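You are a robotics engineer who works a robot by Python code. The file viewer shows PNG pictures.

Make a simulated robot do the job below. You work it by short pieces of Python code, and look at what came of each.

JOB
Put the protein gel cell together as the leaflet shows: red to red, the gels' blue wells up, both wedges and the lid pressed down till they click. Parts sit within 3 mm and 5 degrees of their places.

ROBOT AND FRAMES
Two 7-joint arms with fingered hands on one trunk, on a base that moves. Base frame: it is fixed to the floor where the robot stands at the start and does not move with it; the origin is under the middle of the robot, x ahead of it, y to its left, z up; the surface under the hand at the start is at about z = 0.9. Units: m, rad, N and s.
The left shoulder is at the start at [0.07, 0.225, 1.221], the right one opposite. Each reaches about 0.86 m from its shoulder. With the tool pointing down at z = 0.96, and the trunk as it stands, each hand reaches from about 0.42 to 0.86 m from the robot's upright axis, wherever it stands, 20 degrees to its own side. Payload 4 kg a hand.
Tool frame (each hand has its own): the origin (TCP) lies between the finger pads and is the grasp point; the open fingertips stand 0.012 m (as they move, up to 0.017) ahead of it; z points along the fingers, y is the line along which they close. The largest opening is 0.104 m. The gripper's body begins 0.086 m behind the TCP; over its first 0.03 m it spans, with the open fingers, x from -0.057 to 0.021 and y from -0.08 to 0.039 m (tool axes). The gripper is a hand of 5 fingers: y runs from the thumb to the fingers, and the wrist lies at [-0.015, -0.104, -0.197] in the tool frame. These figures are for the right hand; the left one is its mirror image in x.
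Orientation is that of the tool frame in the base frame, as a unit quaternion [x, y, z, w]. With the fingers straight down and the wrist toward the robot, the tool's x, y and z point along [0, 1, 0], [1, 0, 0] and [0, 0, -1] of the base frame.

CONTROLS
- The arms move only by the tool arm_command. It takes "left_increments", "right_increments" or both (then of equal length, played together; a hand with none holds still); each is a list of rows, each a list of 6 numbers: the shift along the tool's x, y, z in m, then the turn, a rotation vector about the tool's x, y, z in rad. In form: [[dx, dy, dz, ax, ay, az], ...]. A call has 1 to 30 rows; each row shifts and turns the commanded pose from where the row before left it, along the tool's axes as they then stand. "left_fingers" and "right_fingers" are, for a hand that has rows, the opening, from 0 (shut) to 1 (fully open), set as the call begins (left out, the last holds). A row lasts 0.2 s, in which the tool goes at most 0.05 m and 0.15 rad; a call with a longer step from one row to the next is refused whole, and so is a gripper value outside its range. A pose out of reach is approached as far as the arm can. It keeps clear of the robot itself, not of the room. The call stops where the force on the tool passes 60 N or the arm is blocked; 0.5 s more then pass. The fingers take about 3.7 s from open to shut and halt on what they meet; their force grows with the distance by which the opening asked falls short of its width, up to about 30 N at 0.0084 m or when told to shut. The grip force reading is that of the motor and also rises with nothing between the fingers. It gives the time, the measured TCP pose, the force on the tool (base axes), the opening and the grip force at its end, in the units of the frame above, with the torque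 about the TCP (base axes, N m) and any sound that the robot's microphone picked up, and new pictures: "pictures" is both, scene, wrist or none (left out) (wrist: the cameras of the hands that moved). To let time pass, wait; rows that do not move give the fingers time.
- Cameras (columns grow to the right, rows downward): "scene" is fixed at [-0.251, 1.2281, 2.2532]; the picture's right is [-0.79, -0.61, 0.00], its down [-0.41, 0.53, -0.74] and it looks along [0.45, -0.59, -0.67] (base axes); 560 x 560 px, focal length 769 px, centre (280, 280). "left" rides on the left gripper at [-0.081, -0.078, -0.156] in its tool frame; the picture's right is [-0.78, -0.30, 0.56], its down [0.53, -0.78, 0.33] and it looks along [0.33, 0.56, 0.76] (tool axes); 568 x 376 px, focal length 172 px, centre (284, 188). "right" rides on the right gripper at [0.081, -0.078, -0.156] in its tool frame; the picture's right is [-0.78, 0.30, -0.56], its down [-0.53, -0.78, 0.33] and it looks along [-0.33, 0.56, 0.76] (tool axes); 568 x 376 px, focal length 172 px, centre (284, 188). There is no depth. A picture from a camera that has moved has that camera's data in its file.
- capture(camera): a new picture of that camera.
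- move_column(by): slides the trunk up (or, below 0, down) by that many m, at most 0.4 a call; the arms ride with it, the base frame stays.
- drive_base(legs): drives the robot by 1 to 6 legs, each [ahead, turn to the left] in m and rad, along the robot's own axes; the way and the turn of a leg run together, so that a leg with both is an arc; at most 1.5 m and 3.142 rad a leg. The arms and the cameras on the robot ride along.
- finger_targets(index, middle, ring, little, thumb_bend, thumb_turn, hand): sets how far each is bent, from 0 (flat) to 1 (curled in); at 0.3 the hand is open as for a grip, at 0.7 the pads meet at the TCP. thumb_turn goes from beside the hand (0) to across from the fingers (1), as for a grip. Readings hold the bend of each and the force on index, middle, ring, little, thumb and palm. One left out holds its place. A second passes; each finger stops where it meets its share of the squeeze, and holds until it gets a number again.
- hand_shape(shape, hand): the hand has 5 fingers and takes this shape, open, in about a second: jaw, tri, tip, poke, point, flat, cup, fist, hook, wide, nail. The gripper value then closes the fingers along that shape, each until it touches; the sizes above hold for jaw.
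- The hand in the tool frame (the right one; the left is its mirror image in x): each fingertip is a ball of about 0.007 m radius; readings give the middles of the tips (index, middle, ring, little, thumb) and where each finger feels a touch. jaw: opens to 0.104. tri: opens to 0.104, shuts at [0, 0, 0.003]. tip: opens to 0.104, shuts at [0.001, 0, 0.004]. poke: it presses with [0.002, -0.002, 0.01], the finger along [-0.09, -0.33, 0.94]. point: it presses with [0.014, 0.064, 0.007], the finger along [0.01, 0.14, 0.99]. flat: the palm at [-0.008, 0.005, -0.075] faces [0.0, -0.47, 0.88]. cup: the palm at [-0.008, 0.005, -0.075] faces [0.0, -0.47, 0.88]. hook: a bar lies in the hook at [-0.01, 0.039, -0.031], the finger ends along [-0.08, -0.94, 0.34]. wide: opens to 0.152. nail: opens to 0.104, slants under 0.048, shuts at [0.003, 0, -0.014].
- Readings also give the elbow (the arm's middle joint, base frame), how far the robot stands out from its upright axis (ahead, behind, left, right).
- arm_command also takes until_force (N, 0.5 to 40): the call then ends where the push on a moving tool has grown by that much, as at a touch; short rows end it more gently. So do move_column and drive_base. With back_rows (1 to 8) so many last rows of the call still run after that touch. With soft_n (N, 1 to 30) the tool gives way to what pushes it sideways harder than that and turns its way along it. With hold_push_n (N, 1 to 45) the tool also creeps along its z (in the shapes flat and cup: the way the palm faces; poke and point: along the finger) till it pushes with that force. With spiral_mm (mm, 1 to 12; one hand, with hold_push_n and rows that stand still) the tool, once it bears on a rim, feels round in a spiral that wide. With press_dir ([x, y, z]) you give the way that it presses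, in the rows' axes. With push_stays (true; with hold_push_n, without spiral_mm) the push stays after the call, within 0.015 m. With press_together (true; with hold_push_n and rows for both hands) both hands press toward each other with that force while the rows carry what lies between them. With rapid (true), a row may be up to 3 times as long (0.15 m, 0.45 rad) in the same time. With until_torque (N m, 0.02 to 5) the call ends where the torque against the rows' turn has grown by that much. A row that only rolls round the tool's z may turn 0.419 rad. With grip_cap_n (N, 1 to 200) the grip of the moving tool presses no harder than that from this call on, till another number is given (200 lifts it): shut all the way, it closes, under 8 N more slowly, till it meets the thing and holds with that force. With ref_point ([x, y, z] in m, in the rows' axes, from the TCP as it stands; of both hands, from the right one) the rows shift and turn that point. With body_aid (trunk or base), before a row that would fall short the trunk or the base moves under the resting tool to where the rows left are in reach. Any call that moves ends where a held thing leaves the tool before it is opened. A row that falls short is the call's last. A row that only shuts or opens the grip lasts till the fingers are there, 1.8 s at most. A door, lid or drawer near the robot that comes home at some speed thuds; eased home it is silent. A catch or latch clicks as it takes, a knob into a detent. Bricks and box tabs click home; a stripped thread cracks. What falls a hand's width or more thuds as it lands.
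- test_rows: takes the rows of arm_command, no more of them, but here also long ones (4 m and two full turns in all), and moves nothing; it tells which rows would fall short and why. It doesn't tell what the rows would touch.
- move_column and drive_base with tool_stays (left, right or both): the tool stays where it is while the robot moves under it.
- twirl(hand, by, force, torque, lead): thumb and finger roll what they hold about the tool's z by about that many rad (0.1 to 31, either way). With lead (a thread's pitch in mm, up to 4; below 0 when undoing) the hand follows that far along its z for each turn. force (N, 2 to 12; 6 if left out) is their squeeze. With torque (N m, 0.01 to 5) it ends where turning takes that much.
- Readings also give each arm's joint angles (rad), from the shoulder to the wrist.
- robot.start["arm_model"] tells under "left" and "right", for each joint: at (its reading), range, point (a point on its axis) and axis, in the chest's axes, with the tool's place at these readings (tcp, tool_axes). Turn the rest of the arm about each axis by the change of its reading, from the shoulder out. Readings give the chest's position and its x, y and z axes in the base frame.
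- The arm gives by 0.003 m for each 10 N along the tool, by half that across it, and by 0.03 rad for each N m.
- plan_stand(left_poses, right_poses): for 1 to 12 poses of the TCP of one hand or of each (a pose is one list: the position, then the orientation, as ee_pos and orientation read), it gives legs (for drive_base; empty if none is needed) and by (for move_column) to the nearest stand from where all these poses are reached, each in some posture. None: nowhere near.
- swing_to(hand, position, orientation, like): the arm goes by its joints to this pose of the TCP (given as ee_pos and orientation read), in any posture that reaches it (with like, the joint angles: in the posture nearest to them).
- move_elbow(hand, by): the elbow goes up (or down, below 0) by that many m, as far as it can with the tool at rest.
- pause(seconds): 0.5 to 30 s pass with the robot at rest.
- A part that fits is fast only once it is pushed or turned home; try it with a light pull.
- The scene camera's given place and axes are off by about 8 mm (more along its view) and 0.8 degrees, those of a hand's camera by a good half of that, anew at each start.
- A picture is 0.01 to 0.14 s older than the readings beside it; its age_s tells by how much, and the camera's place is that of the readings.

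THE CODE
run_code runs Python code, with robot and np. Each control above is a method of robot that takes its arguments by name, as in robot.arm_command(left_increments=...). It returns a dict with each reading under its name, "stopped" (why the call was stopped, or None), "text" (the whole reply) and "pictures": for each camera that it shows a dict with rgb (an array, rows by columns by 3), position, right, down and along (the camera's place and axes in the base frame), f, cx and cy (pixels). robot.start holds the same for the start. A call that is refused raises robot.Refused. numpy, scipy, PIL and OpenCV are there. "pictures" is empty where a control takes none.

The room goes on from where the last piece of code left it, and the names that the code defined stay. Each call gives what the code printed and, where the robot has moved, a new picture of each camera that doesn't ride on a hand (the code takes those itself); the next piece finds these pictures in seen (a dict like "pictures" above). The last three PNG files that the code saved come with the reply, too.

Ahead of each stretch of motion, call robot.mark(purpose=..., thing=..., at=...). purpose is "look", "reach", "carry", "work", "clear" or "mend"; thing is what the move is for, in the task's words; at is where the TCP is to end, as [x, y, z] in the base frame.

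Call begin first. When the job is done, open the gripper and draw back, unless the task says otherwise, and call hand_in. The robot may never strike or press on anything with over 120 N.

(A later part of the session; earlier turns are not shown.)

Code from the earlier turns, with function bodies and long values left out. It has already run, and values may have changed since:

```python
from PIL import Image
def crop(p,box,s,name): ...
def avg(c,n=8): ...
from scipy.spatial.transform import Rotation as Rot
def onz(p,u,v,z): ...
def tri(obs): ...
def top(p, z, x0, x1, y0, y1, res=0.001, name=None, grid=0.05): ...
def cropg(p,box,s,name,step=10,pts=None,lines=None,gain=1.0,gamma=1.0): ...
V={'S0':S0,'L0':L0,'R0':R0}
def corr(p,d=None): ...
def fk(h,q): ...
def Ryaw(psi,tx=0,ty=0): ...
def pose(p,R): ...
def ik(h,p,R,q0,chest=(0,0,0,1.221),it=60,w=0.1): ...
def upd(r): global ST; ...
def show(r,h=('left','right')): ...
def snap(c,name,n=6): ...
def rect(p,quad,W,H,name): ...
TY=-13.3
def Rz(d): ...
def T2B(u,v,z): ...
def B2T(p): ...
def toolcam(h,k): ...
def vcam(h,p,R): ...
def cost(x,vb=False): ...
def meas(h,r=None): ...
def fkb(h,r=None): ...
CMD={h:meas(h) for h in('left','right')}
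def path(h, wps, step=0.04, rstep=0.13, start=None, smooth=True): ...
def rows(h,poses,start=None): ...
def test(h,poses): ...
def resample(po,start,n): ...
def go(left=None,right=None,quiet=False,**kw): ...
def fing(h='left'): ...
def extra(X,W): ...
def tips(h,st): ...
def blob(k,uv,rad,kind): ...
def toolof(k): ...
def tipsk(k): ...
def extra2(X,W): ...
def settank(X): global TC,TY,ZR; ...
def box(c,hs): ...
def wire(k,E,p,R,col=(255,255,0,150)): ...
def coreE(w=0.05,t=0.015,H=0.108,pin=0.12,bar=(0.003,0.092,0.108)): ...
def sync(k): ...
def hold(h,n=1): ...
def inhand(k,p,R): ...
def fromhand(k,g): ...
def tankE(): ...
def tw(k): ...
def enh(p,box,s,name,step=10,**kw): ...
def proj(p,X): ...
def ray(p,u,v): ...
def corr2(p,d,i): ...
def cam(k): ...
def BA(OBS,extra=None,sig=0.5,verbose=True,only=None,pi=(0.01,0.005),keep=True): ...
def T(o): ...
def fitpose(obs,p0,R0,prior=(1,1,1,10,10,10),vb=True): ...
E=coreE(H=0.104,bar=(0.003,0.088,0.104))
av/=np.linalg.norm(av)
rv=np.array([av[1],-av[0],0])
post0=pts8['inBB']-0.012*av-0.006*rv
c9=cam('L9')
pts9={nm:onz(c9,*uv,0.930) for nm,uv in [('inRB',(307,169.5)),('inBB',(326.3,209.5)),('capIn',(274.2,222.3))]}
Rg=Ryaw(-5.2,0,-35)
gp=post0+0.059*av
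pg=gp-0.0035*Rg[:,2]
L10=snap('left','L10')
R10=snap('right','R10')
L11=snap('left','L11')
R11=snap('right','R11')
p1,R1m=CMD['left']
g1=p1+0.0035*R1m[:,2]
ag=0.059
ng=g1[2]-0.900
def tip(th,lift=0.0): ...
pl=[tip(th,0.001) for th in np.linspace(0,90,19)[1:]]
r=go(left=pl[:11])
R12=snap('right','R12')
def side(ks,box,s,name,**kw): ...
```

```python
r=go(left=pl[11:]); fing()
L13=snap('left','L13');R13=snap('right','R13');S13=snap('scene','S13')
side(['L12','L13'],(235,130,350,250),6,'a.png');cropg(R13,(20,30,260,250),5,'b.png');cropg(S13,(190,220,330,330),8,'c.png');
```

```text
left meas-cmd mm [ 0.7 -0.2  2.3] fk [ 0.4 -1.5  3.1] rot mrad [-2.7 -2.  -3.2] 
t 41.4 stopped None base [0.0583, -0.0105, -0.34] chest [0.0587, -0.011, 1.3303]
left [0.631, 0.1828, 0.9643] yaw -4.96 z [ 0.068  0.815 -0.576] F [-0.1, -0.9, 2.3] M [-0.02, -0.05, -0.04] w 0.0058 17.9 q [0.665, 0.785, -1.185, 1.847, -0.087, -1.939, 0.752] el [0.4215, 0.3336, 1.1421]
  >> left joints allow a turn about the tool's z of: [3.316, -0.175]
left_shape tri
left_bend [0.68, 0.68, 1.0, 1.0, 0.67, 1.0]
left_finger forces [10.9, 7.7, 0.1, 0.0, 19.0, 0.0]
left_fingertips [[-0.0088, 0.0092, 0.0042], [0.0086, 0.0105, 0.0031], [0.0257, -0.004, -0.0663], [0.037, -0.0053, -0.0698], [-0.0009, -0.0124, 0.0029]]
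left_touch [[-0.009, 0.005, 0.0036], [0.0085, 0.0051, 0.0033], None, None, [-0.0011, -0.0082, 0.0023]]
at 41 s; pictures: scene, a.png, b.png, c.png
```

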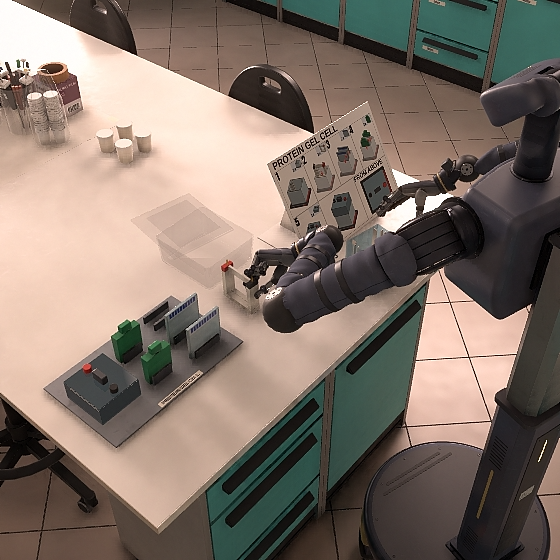

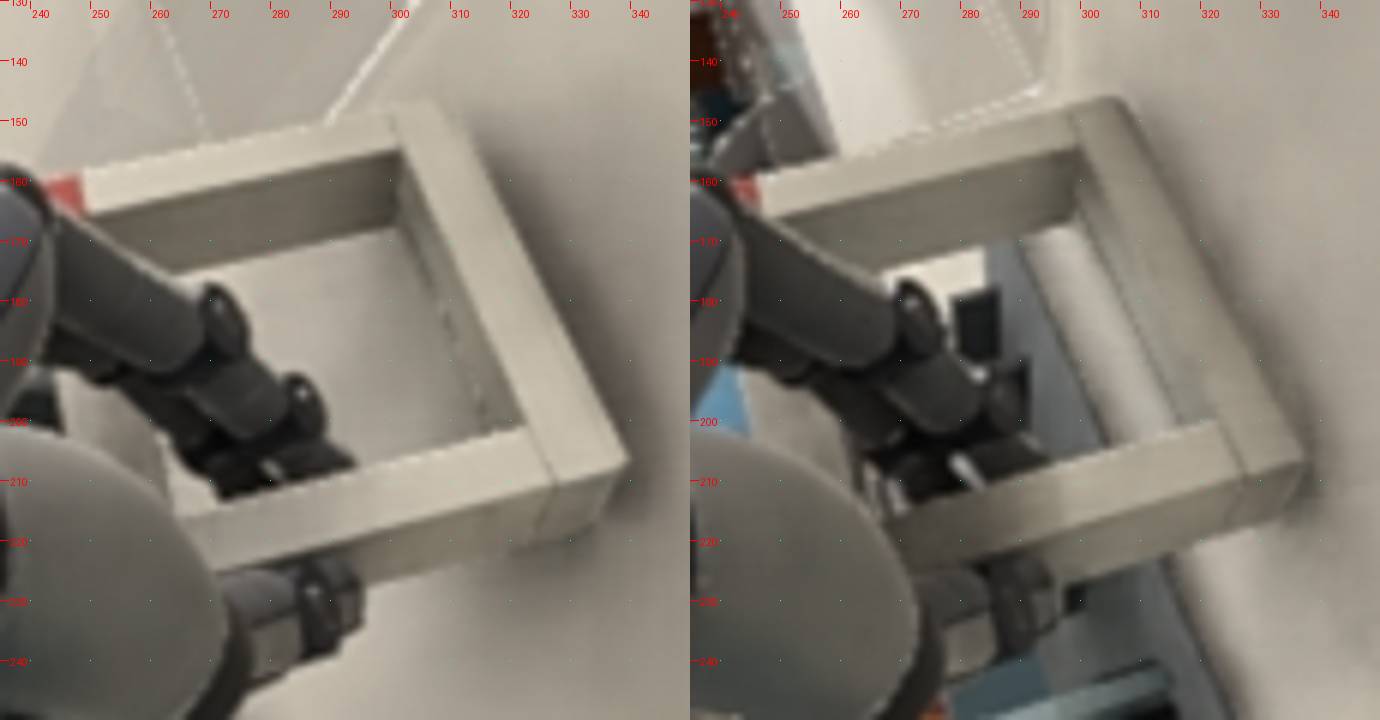

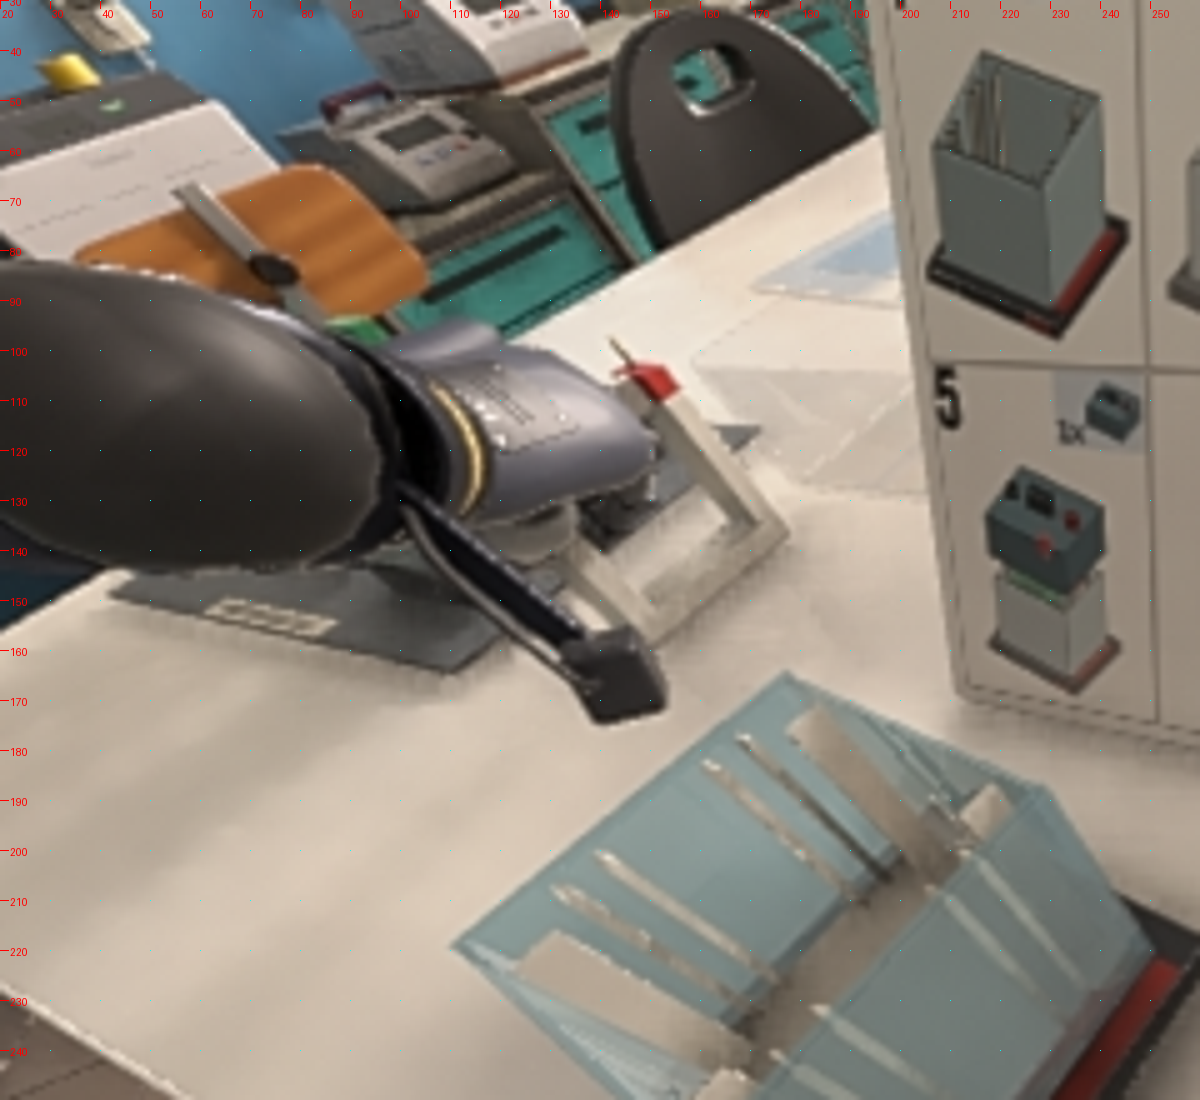

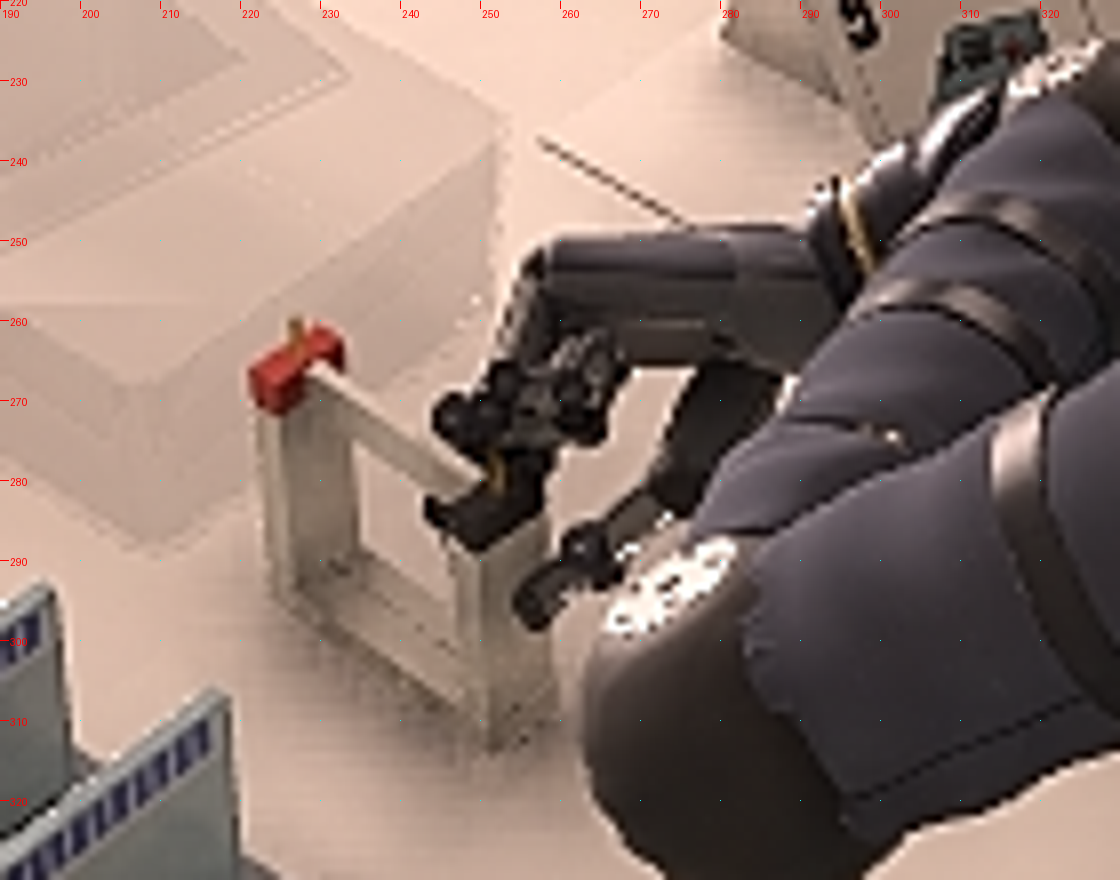

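```python
obs=[('S13',(0,.044,.12),(226.8,259.7)),('R13',(0,.044,.12),(142,97.5)),('L13',(.015,.038,.012),(300.3,153.8)),('L13',(.015,-.038,.012),(322.7,200.2)),('L13',(.015,-.05,.012),(327.5,210)),('R13',(.015,.05,.09),(156,107)),('L13',(.015,.038,.09),(247,166.3)),('S13',(-.015,-.05,.09),(249.8,289))]
pcs,Rcs=fitpose(obs,np.array([0.675,0.18,0.9]),Rz(-95)); print(pcs,Rcs.round(3))
if Rcs[2,2]>0.997:
    robot.mark(purpose='mend',thing='electrode core',at=[0.63,0.14,0.985])
    p_,R_=CMD['left']
    r=go(left=[(p_+[0,0,0.0015],R_)]*4,left_fingers=0.2); fing()
    r=go(left=path('left',[(p_+[-0.002,-0.022,0.008],R_),(p_+[-0.003,-0.042,0.025],R_)],step=0.012)); fing()
    L14=snap('left','L14');R14=snap('right','R14');S14=snap('scene','S14')
    cropg(L14,(220,130,370,270),8,'a.png',lines=wire('L14',E,pcs,Rcs));cropg(S14,(190,220,330,330),8,'c.png',lines=wire('S14',E,pcs,Rcs));
```

```text
d [-0.0025 -0.0005  0.0023 -0.0293  0.0206 -0.036 ] sd [0.0013 0.0018 0.0005 0.0186 0.0115 0.0135] res [-0.3, -0.4, 0.1, -0.3, 0.6, 0.2, 0.4, 0.2, -0.1, -0.5, 0.6, 1.1, -2.2, 0.8, -0.3, -0.2]
[0.67247064 0.17954111 0.90226112] [[-0.123  0.992  0.021]
 [-0.992 -0.123  0.029]
 [ 0.031 -0.017  0.999]]
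left meas-cmd mm [ 0.  -0.7  0.6] fk [-0.4 -1.1 -0. ] rot mrad [-7.  -1.2 -1.3] 
t 42.7 stopped None base [0.0583, -0.0105, -0.34] chest [0.0589, -0.0106, 1.3303]
left [0.6303, 0.1823, 0.9641] yaw -4.86 z [ 0.066  0.813 -0.579] F [0.4, 0.1, 0.2] M [-0.01, -0.02, 0.02] w 0.0195 0.1 q [0.661, 0.785, -1.183, 1.847, -0.086, -1.937, 0.752] el [0.4215, 0.3336, 1.1421]
  >> left joints allow a turn about the tool's z of: [3.316, -0.175]
left_shape tri
left_bend [0.61, 0.63, 0.97, 0.99, 0.63, 1.0]
left_finger forces [0.0, 0.0, 0.2, 0.0, 0.0, 0.0]
left_fingertips [[-0.0095, 0.0177, 0.0038], [0.0078, 0.0168, 0.004], [0.0243, -0.0072, -0.0581], [0.037, -0.0076, -0.0653], [-0.0001, -0.0191, 0.0033]]
left meas-cmd mm [ 1.  -0.8  0.4] fk [ 0.7 -0.5  0.6] rot mrad [-7.6  1.9 -1.2] 
t 44.2 stopped None base [0.0583, -0.0105, -0.34] chest [0.0589, -0.0107, 1.3308]
left [0.6283, 0.1402, 0.9874] yaw -4.85 z [ 0.064  0.812 -0.58 ] F [0.2, 0.8, 0.1] M [0.05, 0.01, 0.01] w 0.0188 0.1 q [0.538, 0.599, -0.932, 1.84, -0.304, -2.004, 0.504] el [0.4029, 0.2899, 1.0969]
  >> left joints allow a turn about the tool's z of: [3.142, -1.571]
left_shape tri
left_bend [0.61, 0.63, 0.95, 0.96, 0.63, 1.0]
left_finger forces [0.0, 0.1, 0.1, 0.1, 0.0, 0.1]
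left_fingertips [[-0.0095, 0.0177, 0.0038], [0.0094, 0.0169, 0.0042], [0.0247, -0.0068, -0.0563], [0.0368, -0.0088, -0.0622], [-0.0006, -0.0184, 0.0032]]
at 44 s; pictures: scene, a.png, c.png
```

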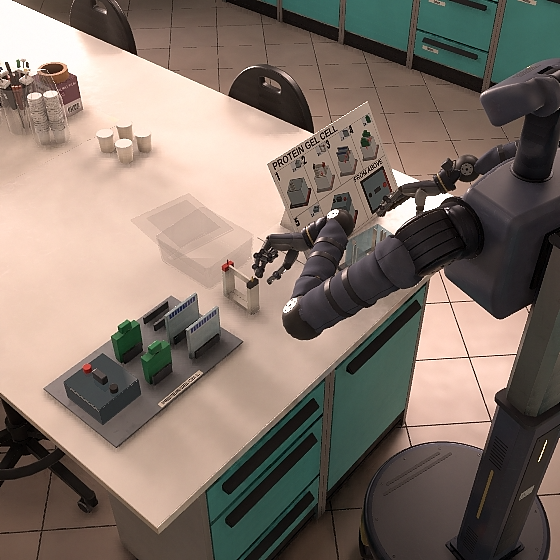

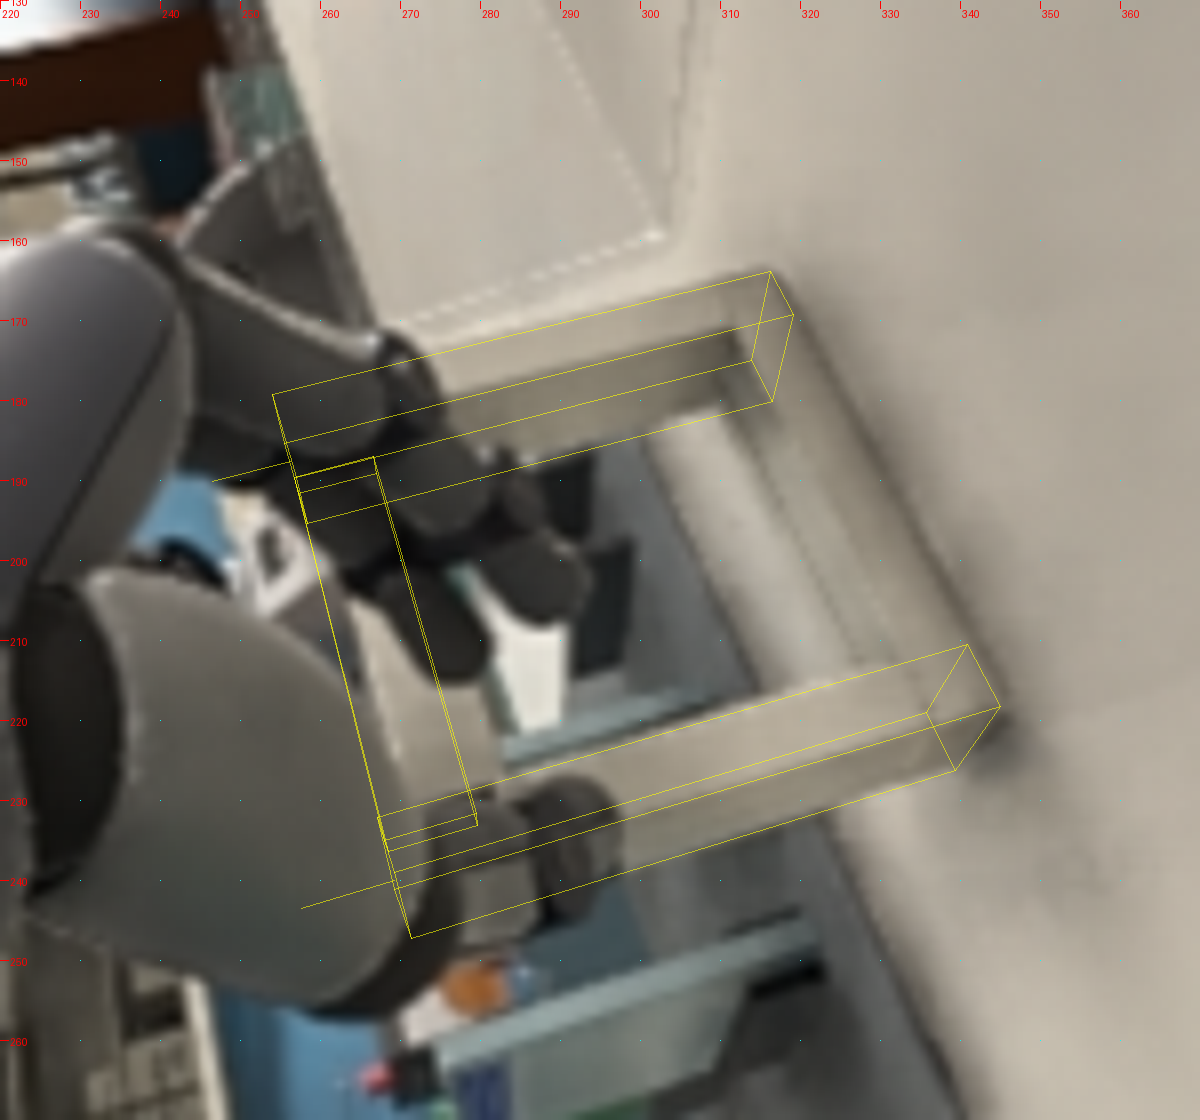

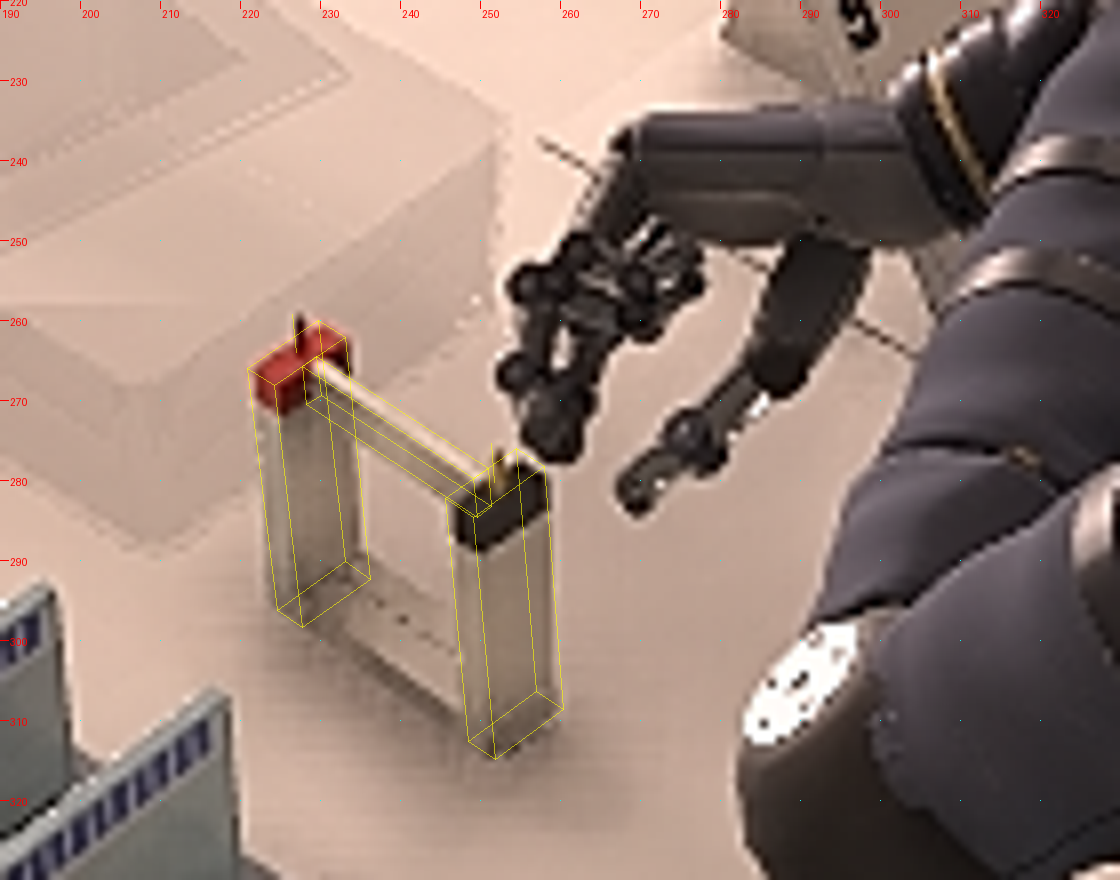

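```python
sync('L14')
w1=[([0.635,0.135,1.03],Ryaw(10,0,40)),([0.66,0.165,1.065],Ryaw(55,0,12)),([0.673,0.18,1.035],Ryaw(83))]
pl=path('left',w1,step=0.035,rstep=0.13); print(len(pl)); test('left',pl)
test('left',pl+[(np.array([0.673,0.18,0.995]),Ryaw(83)),(np.array([0.673,0.18,1.06]),Ryaw(83)),(np.array([0.56,0.06,1.13]),Ryaw(35)),(T2B(0,0,1.12),Ryaw(TY)),(T2B(-0.04,0,1.12),Ryaw(TY)),(T2B(-0.04,0,1.0),Ryaw(TY))]);
```

```text
14
every row is in reach
left fingertips at the last pose, as now bent (base frame): [[0.683, 0.199, 1.033], [0.665, 0.2, 1.033], [0.646, 0.178, 1.093], [0.634, 0.178, 1.099], [0.67, 0.164, 1.034]]
left hand would fall short: row 17, 18, 19, 20 (row 17: the arm would meet the robot's body; short by 0.111 m and 0.524 rad; another posture of the arm reaches the last pose; with body_aid the robot looks for a place from which the rows are in reach)
left fingertips at the last pose, as now bent (base frame): [[0.446, -0.122, 0.998], [0.449, -0.104, 0.998], [0.43, -0.083, 1.058], [0.43, -0.071, 1.064], [0.413, -0.105, 0.999]]
at 44 s; pictures: scene
```

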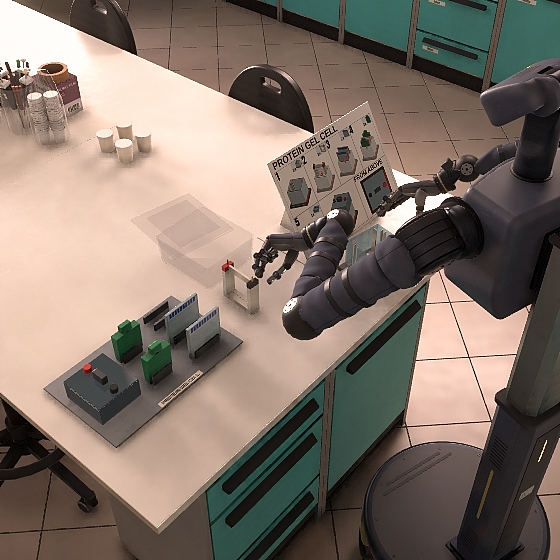

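```python
def tt(h,wps,**kw):
    r=robot.test_rows(**{h+'_increments':rows(h,[(np.array(p,float),R) for p,R in wps])}); print(r['text'].split('\n')[0]); return 'every row' in r['text']
w2=[([0.635,0.135,1.03],Ryaw(-10,0,40)),([0.655,0.16,1.065],Ryaw(-45,0,15)),([0.67,0.178,1.06],Ryaw(-80,0,3)),([0.673,0.18,1.035],Ryaw(-97))]
w3=[([0.673,0.18,0.995],Ryaw(-97)),([0.673,0.18,1.06],Ryaw(-97)),([0.56,0.03,1.13],Ryaw(-145)),(T2B(0,0,1.12),Ryaw(TY-180)),(T2B(0,0,1.0),Ryaw(TY-180))]
tt('left',w2+w3)
back=[(T2B(0,0,1.08),Ryaw(TY-180)),([0.56,0.1,1.1],Ryaw(-100)),([0.642,0.356,1.05],Ryaw(-3)),([0.642,0.356,0.99],Ryaw(-3)),([0.642,0.356,1.05],Ryaw(-3))]
for u in(0.023,-0.023,-0.04):
    tt('left',w2[:1]+back[2:]+[([0.55,0.1,1.11],Ryaw(-10)),(T2B(u,0,1.11),Ryaw(TY)),(T2B(u,0,1.01),Ryaw(TY))])
    tt('left',w2[:1]+back[2:]+[([0.55,0.1,1.11],Ryaw(-40)),(T2B(u,0,1.11),Ryaw(TY)),(T2B(u,0,1.01),Ryaw(TY))])
    tt('left',w2[:1]+back[2:]+[([0.55,0.1,1.11],Ryaw(-100)),(T2B(u,0,1.11),Ryaw(TY-180)),(T2B(u,0,1.01),Ryaw(TY-180))])
tt('left',w1+[([0.673,0.18,0.995],Ryaw(83)),([0.673,0.18,1.03],Ryaw(83)),([0.6,0.12,1.06],Ryaw(0)),([0.53,0.03,1.12],Ryaw(-14)),(T2B(0,0,1.12),Ryaw(TY)),(T2B(0,0,1.0),Ryaw(TY))])
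```

```text
every row is in reach
every row is in reach
every row is in reach
every row is in reach
every row is in reach
every row is in reach
every row is in reach
every row is in reach
every row is in reach
every row is in reach
every row is in reach
at 44 s; pictures: scene
```

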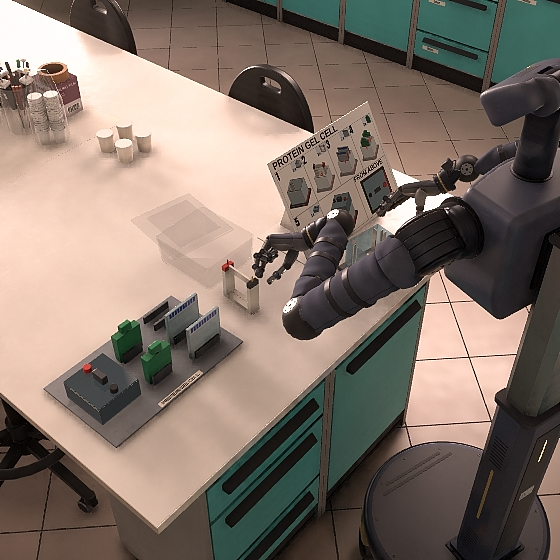

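```python
robot.mark(purpose='mend',thing='electrode core',at=[0.673,0.18,0.9945])
r=go(left=pl,left_fingers=0.28)
L15=snap('left','L15');R15=snap('right','R15');S15=snap('scene','S15')
pcs=np.array([0.673,0.18,0.900]);Rcs=Rz(-97); E=coreE(H=0.104,bar=(0.003,0.087,0.104))
cropg(L15,(250,170,390,280),8,'a.png',lines=wire('L15',E,pcs,Rcs));cropg(R15,(70,60,200,170),8,'b.png',lines=wire('R15',E,pcs,Rcs));
```

```text
left meas-cmd mm [-2.   1.3  0.9] fk [-1.9  0.4  1.9] rot mrad [-0.  -0.   6.1] 
t 47.4 stopped None base [0.0583, -0.0105, -0.34] chest [0.0591, -0.0107, 1.3307]
left [0.671, 0.1813, 1.0359] yaw 83.35 z [ 0.  0. -1.] F [-0.1, -0.1, -0.7] M [-0.02, 0.0, 0.0] w 0.0291 0.1 q [0.592, -0.079, 0.251, 1.648, -0.974, -2.009, 1.103] el [0.3817, 0.0913, 1.0702]
  >> left joints allow a turn about the tool's z of: [5.061, -2.094]
at 47 s; pictures: scene, a.png, b.png
```

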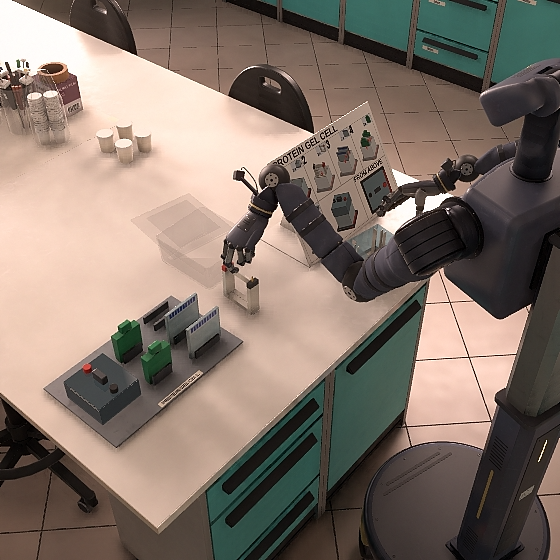

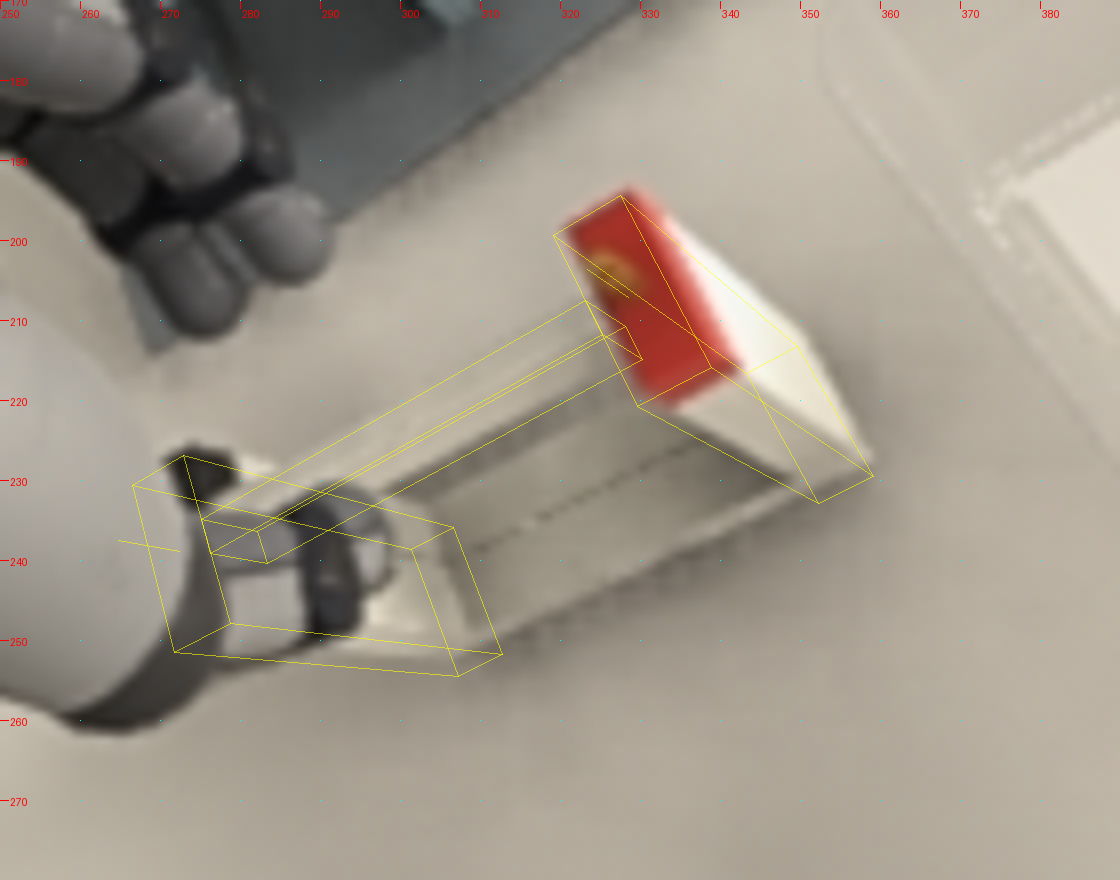

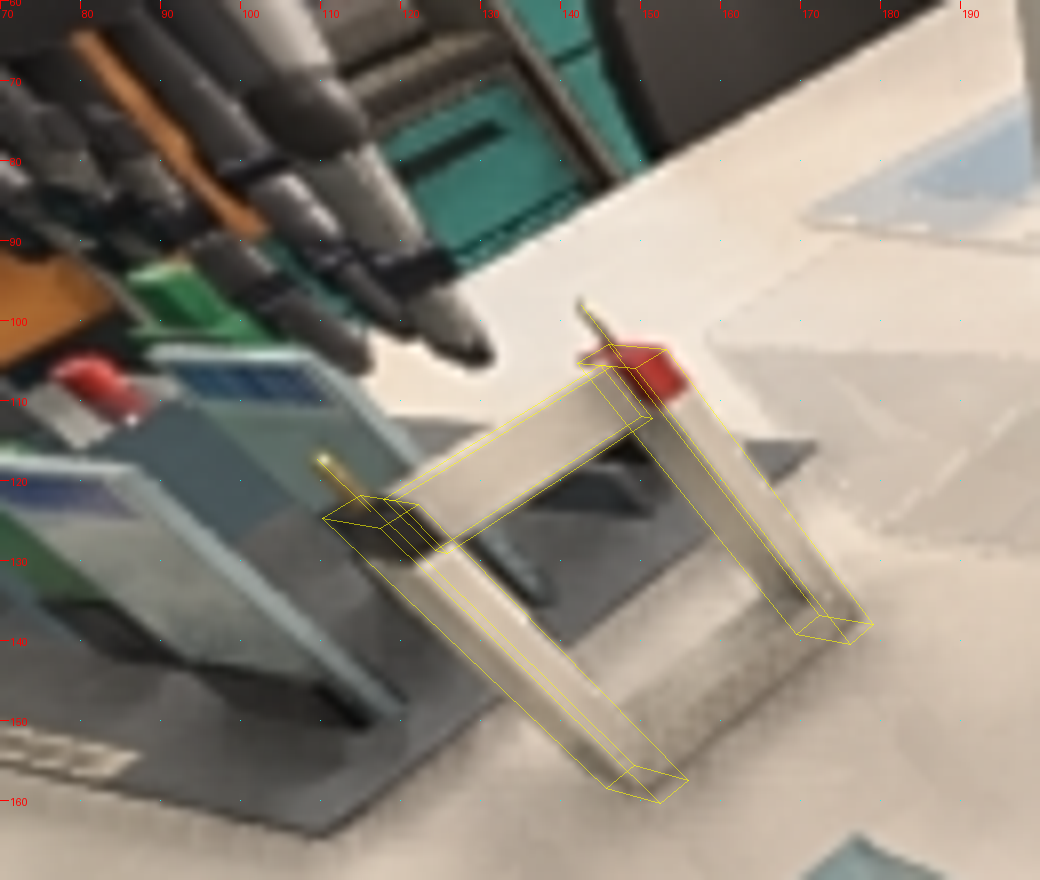

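```python
sync('L15'); pcs=np.array([0.6738,0.1808,0.900])
pg=np.array([0.6739,0.1817,0.995])
r=go(left=path('left',[(pg+[0,0,0.015],Ryaw(83)),(pg,Ryaw(83))],step=0.015),left_fingers=0.22)
r=go(left=hold('left',1),left_fingers=0.0,grip_cap_n=18); fing()
L16=snap('left','L16');R16=snap('right','R16'); print(tipsk('L16').round(4))
cropg(L16,(250,170,390,280),8,'a.png',lines=wire('L16',E,pcs,Rcs));cropg(R16,(70,60,200,170),8,'b.png',lines=wire('R16',E,pcs,Rcs),pts=proj(cam('R16'),tipsk('L16')));
```

```text
left meas-cmd mm [-1.3  0.5  0.7] fk [-1.   0.5  0.8] rot mrad [ 0.   0.  -5.9] 
t 48.5 stopped None base [0.0583, -0.0105, -0.34] chest [0.0589, -0.0108, 1.3305]
left [0.6726, 0.1822, 0.9957] yaw 82.66 z [ 0.  0. -1.] F [0.2, 0.5, 0.0] M [0.02, -0.01, 0.01] w 0.0228 0.0 q [0.518, -0.019, 0.197, 1.597, -0.848, -1.979, 1.222] el [0.3704, 0.1133, 1.0536]
  >> left joints allow a turn about the tool's z of: [5.061, -2.094]
left meas-cmd mm [-1.2  0.5  0.6] fk [-0.6  0.8  0.9] rot mrad [ 0.   0.  -5.9] 
t 50.2 stopped None base [0.0583, -0.0105, -0.34] chest [0.0589, -0.0106, 1.3305]
left [0.6727, 0.1822, 0.9956] yaw 82.66 z [ 0.  0. -1.] F [-0.1, -0.7, -0.5] M [0.01, 0.01, -0.05] w 0.0012 17.5 q [0.518, -0.019, 0.197, 1.597, -0.848, -1.977, 1.222] el [0.3704, 0.1133, 1.0536]
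  >> left joints allow a turn about the tool's z of: [5.061, -2.094]
left_shape tri
left_bend [0.7, 0.7, 0.98, 1.0, 0.68, 1.0]
left_finger forces [8.3, 8.3, 0.0, 0.0, 16.5, 0.1]
left_fingertips [[-0.01, 0.0072, 0.0036], [0.009, 0.0068, 0.0037], [0.0248, -0.0073, -0.0609], [0.036, -0.0087, -0.0659], [-0.0002, -0.0091, 0.0022]]
left_touch [[-0.0098, 0.0017, 0.0041], [0.0088, 0.0021, 0.0035], None, None, [-0.0003, -0.0042, 0.0036]]
[[0.6844 0.1907 0.9914]
 [0.6655 0.1927 0.9913]
 [0.648  0.1806 1.0559]
 [0.6368 0.1806 1.0609]
 [0.6726 0.1757 0.9928]]
at 50 s; pictures: scene, a.png, b.png
```

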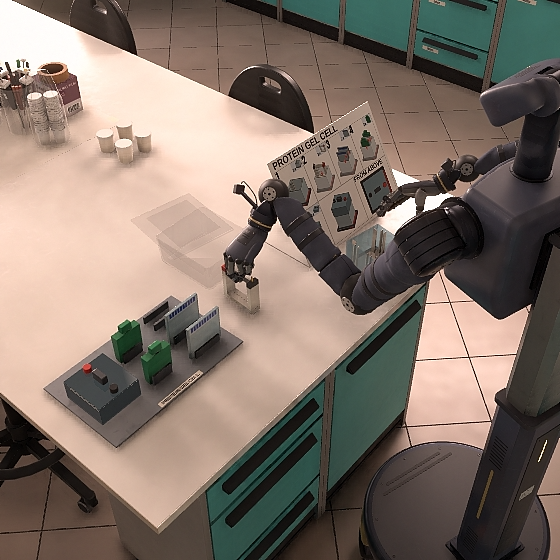

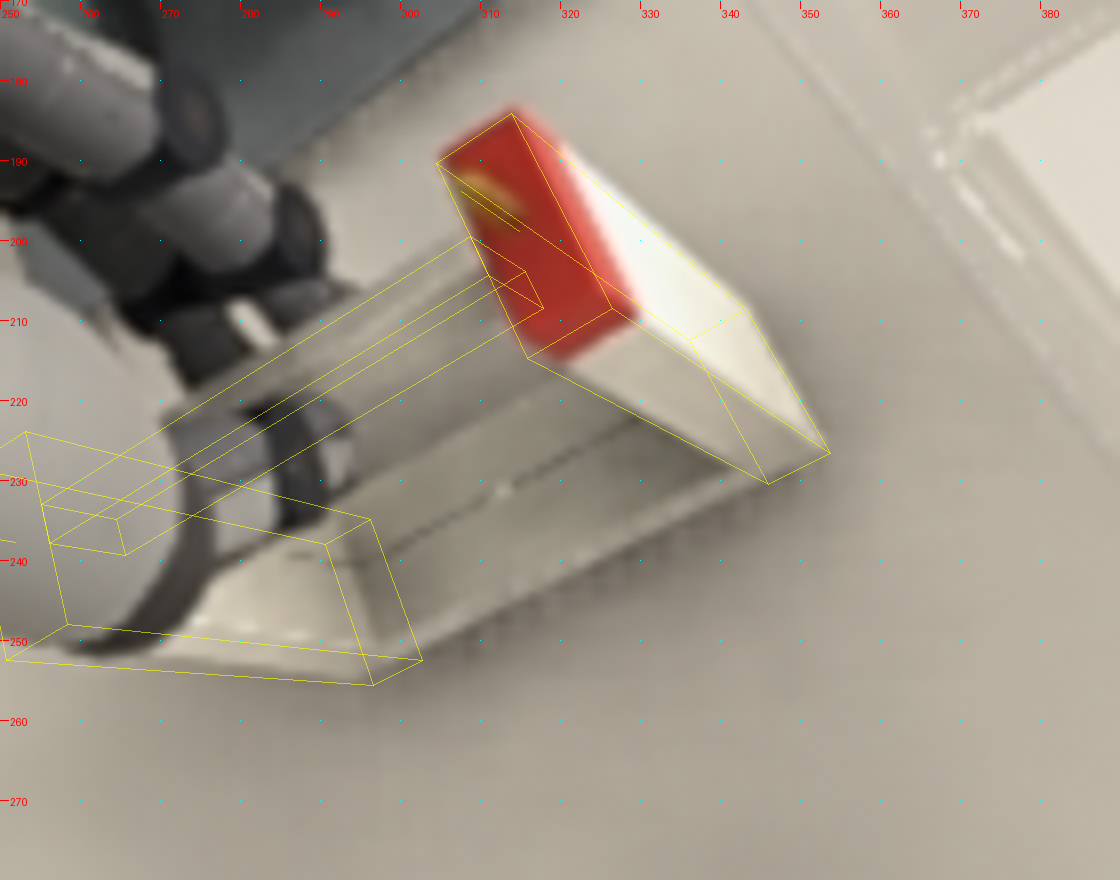

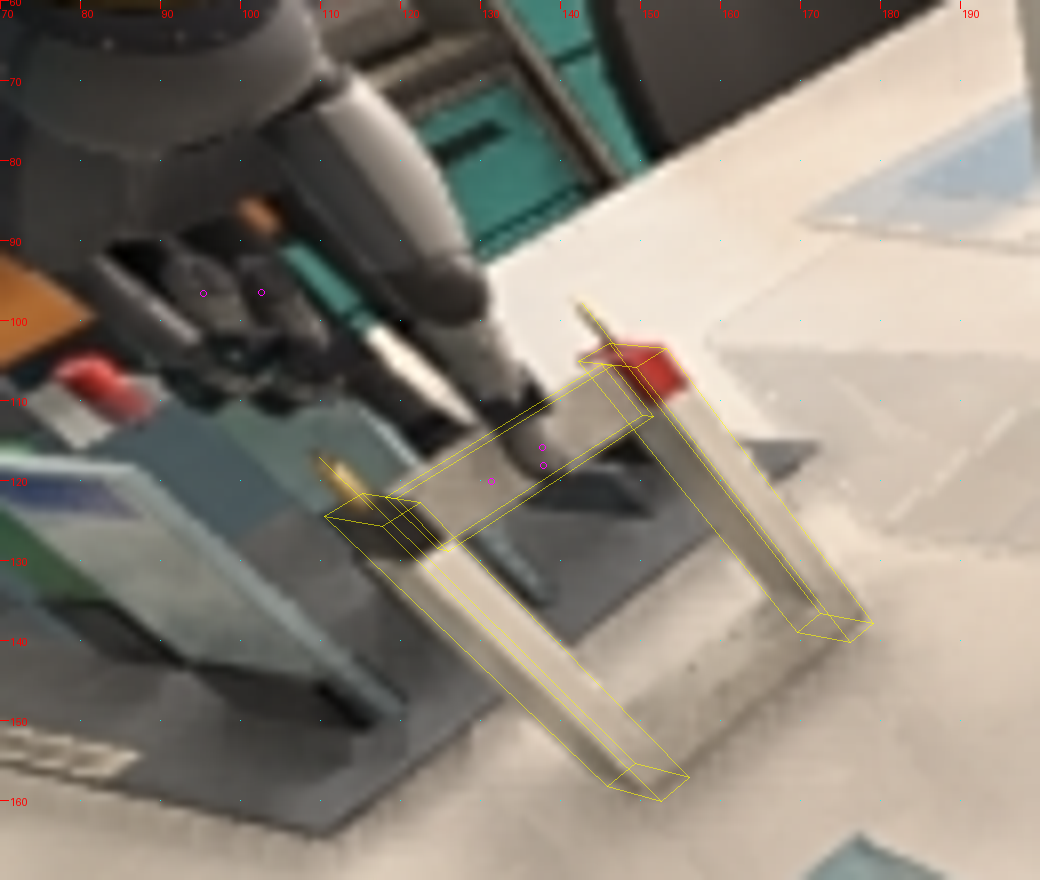

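```python
robot.mark(purpose='carry',thing='electrode core',at=list(T2B(0,0,1.008)))
pl=path('left',[(pg+[0,0,0.009],Ryaw(83)),([0.66,0.175,1.006],Ryaw(62))],step=0.008,rstep=0.08)
r=go(left=pl); fing()
L17=snap('left','L17');R17=snap('right','R17')
side(['L16','L17'],(255,170,365,265),6,'a.png');cropg(R17,(70,60,200,170),8,'b.png',pts=proj(cam('R17'),tipsk('L17')));
```

```text
left meas-cmd mm [ 0.4  1.4 -0.1] fk [0.  0.6 0.8] rot mrad [ 1.9 -0.5 -6.1] 
t 51.9 stopped None base [0.0583, -0.0105, -0.34] chest [0.0589, -0.0107, 1.3305]
left [0.6604, 0.1764, 1.0059] yaw 61.65 z [ 0.     0.002 -1.   ] F [-0.3, -0.5, -1.9] M [0.0, 0.0, 0.0] w 0.0008 17.9 q [0.4, 0.014, 0.147, 1.815, -0.705, -1.901, 0.929] el [0.3405, 0.1378, 1.0338]
  >> left joints allow a turn about the tool's z of: [4.712, -2.443]
left_shape tri
left_bend [0.7, 0.7, 1.0, 1.0, 0.69, 1.0]
left_finger forces [8.3, 7.8, 0.0, 0.0, 16.3, 0.0]
left_fingertips [[-0.01, 0.0072, 0.0036], [0.0084, 0.0067, 0.0041], [0.0253, -0.0048, -0.0652], [0.0365, -0.0056, -0.07], [-0.0008, -0.0095, 0.0025]]
left_touch [[-0.01, 0.0021, 0.004], [0.0085, 0.0008, 0.0036], None, None, [-0.0001, -0.0032, 0.0033]]
at 52 s; pictures: scene, a.png, b.png
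```

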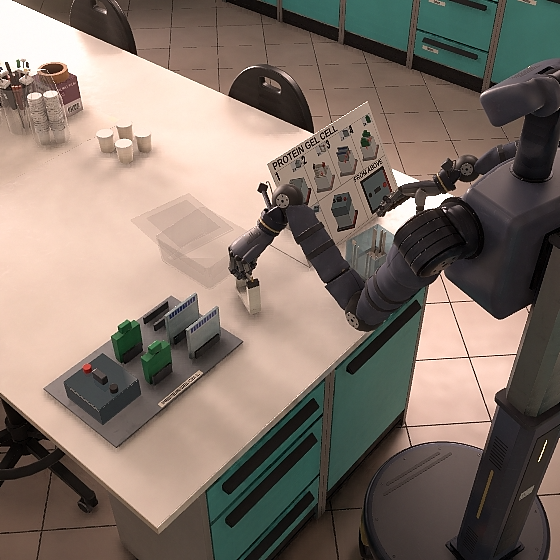

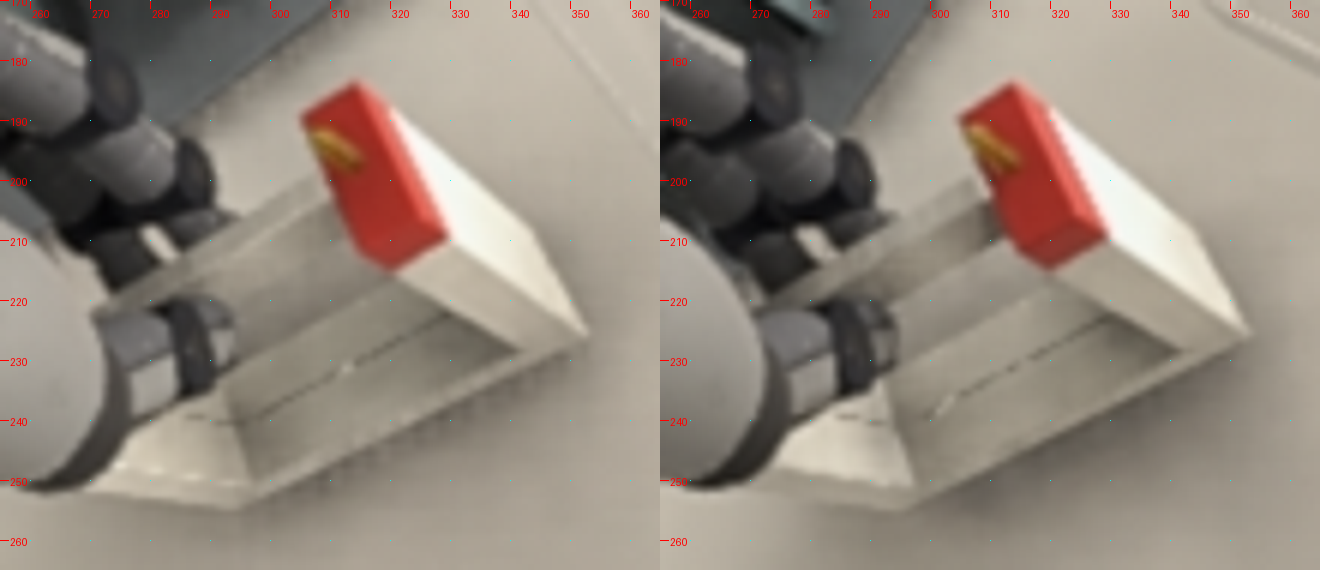

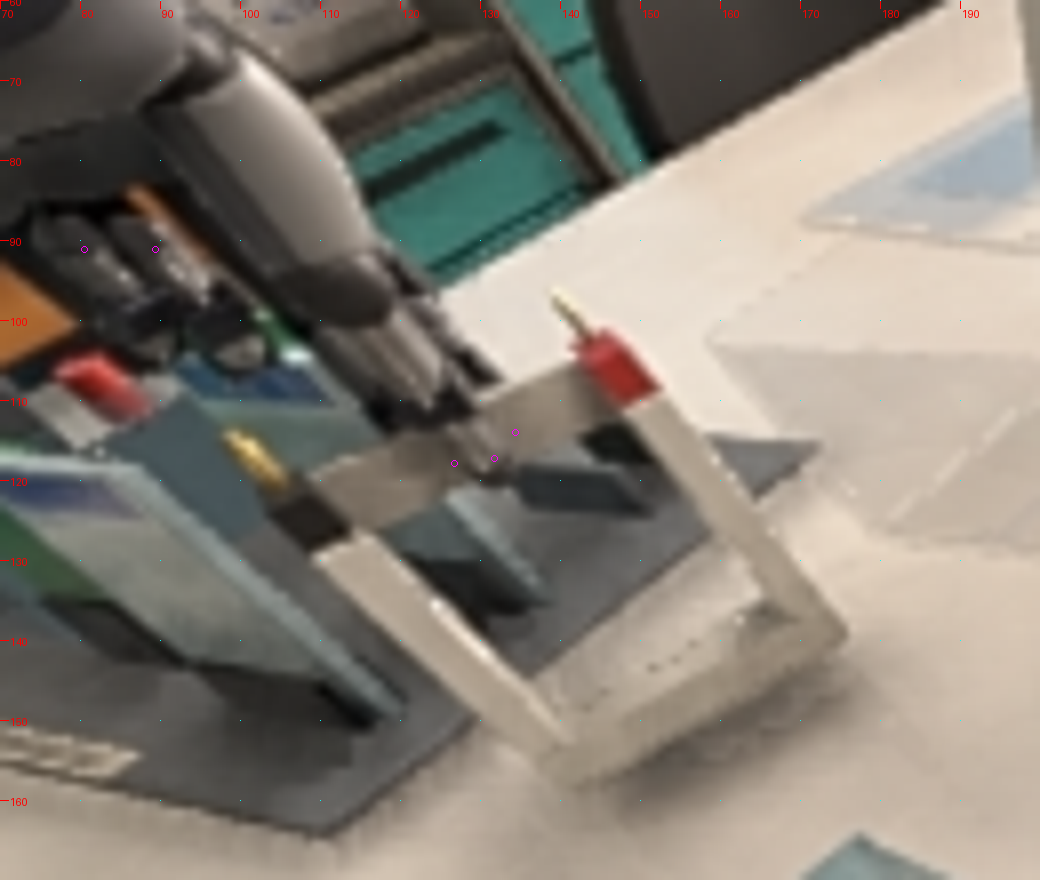

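```python
wa=[([0.63,0.16,1.007],Ryaw(25)),([0.58,0.11,1.008],Ryaw(-5)),([0.535,0.04,1.012],Ryaw(TY))]
wb=[([0.51,0.01,1.10],Ryaw(TY)),(T2B(0,0.06,1.118),Ryaw(TY)),(T2B(0,0,1.112),Ryaw(TY)),(T2B(0,0,1.0),Ryaw(TY))]
if tt('left',wa+wb):
    r=go(left=path('left',wa,step=0.02,rstep=0.10)); fing()
    L18=snap('left','L18');R18=snap('right','R18')
    side(['L17','L18'],(255,170,365,265),6,'a.png');cropg(R18,(0,60,240,240),5,'b.png',pts=proj(cam('R18'),tipsk('L18')));
```

```text
every row is in reach
left meas-cmd mm [-2.6  2.3  0.9] fk [-2.5  1.5  1.1] rot mrad [ 0.3  2.8 -0.5] 
t 55.6 stopped None base [0.0583, -0.0105, -0.34] chest [0.059, -0.011, 1.3306]
left [0.5324, 0.0423, 1.0129] yaw -13.81 z [-0.003  0.    -1.   ] F [0.4, 0.2, -1.1] M [0.01, -0.01, 0.03] w 0.0008 17.6 q [0.035, 0.222, -0.157, 2.363, 0.033, -1.742, 0.342] el [0.2524, 0.2353, 1.0101]
  >> left joints allow a turn about the tool's z of: [4.363, -0.873]
left_shape tri
left_bend [0.7, 0.7, 1.0, 1.0, 0.69, 1.0]
left_finger forces [8.7, 8.0, 0.0, 0.0, 16.6, 0.0]
left_fingertips [[-0.0083, 0.0061, 0.0038], [0.0084, 0.0067, 0.0041], [0.0253, -0.0048, -0.0652], [0.0365, -0.0056, -0.07], [0.0007, -0.0088, 0.0028]]
left_touch [[-0.0078, 0.0024, 0.0046], [0.009, 0.0022, 0.0035], None, None, [0.0007, -0.0048, 0.0029]]
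at 56 s; pictures: scene, a.png, b.png
```

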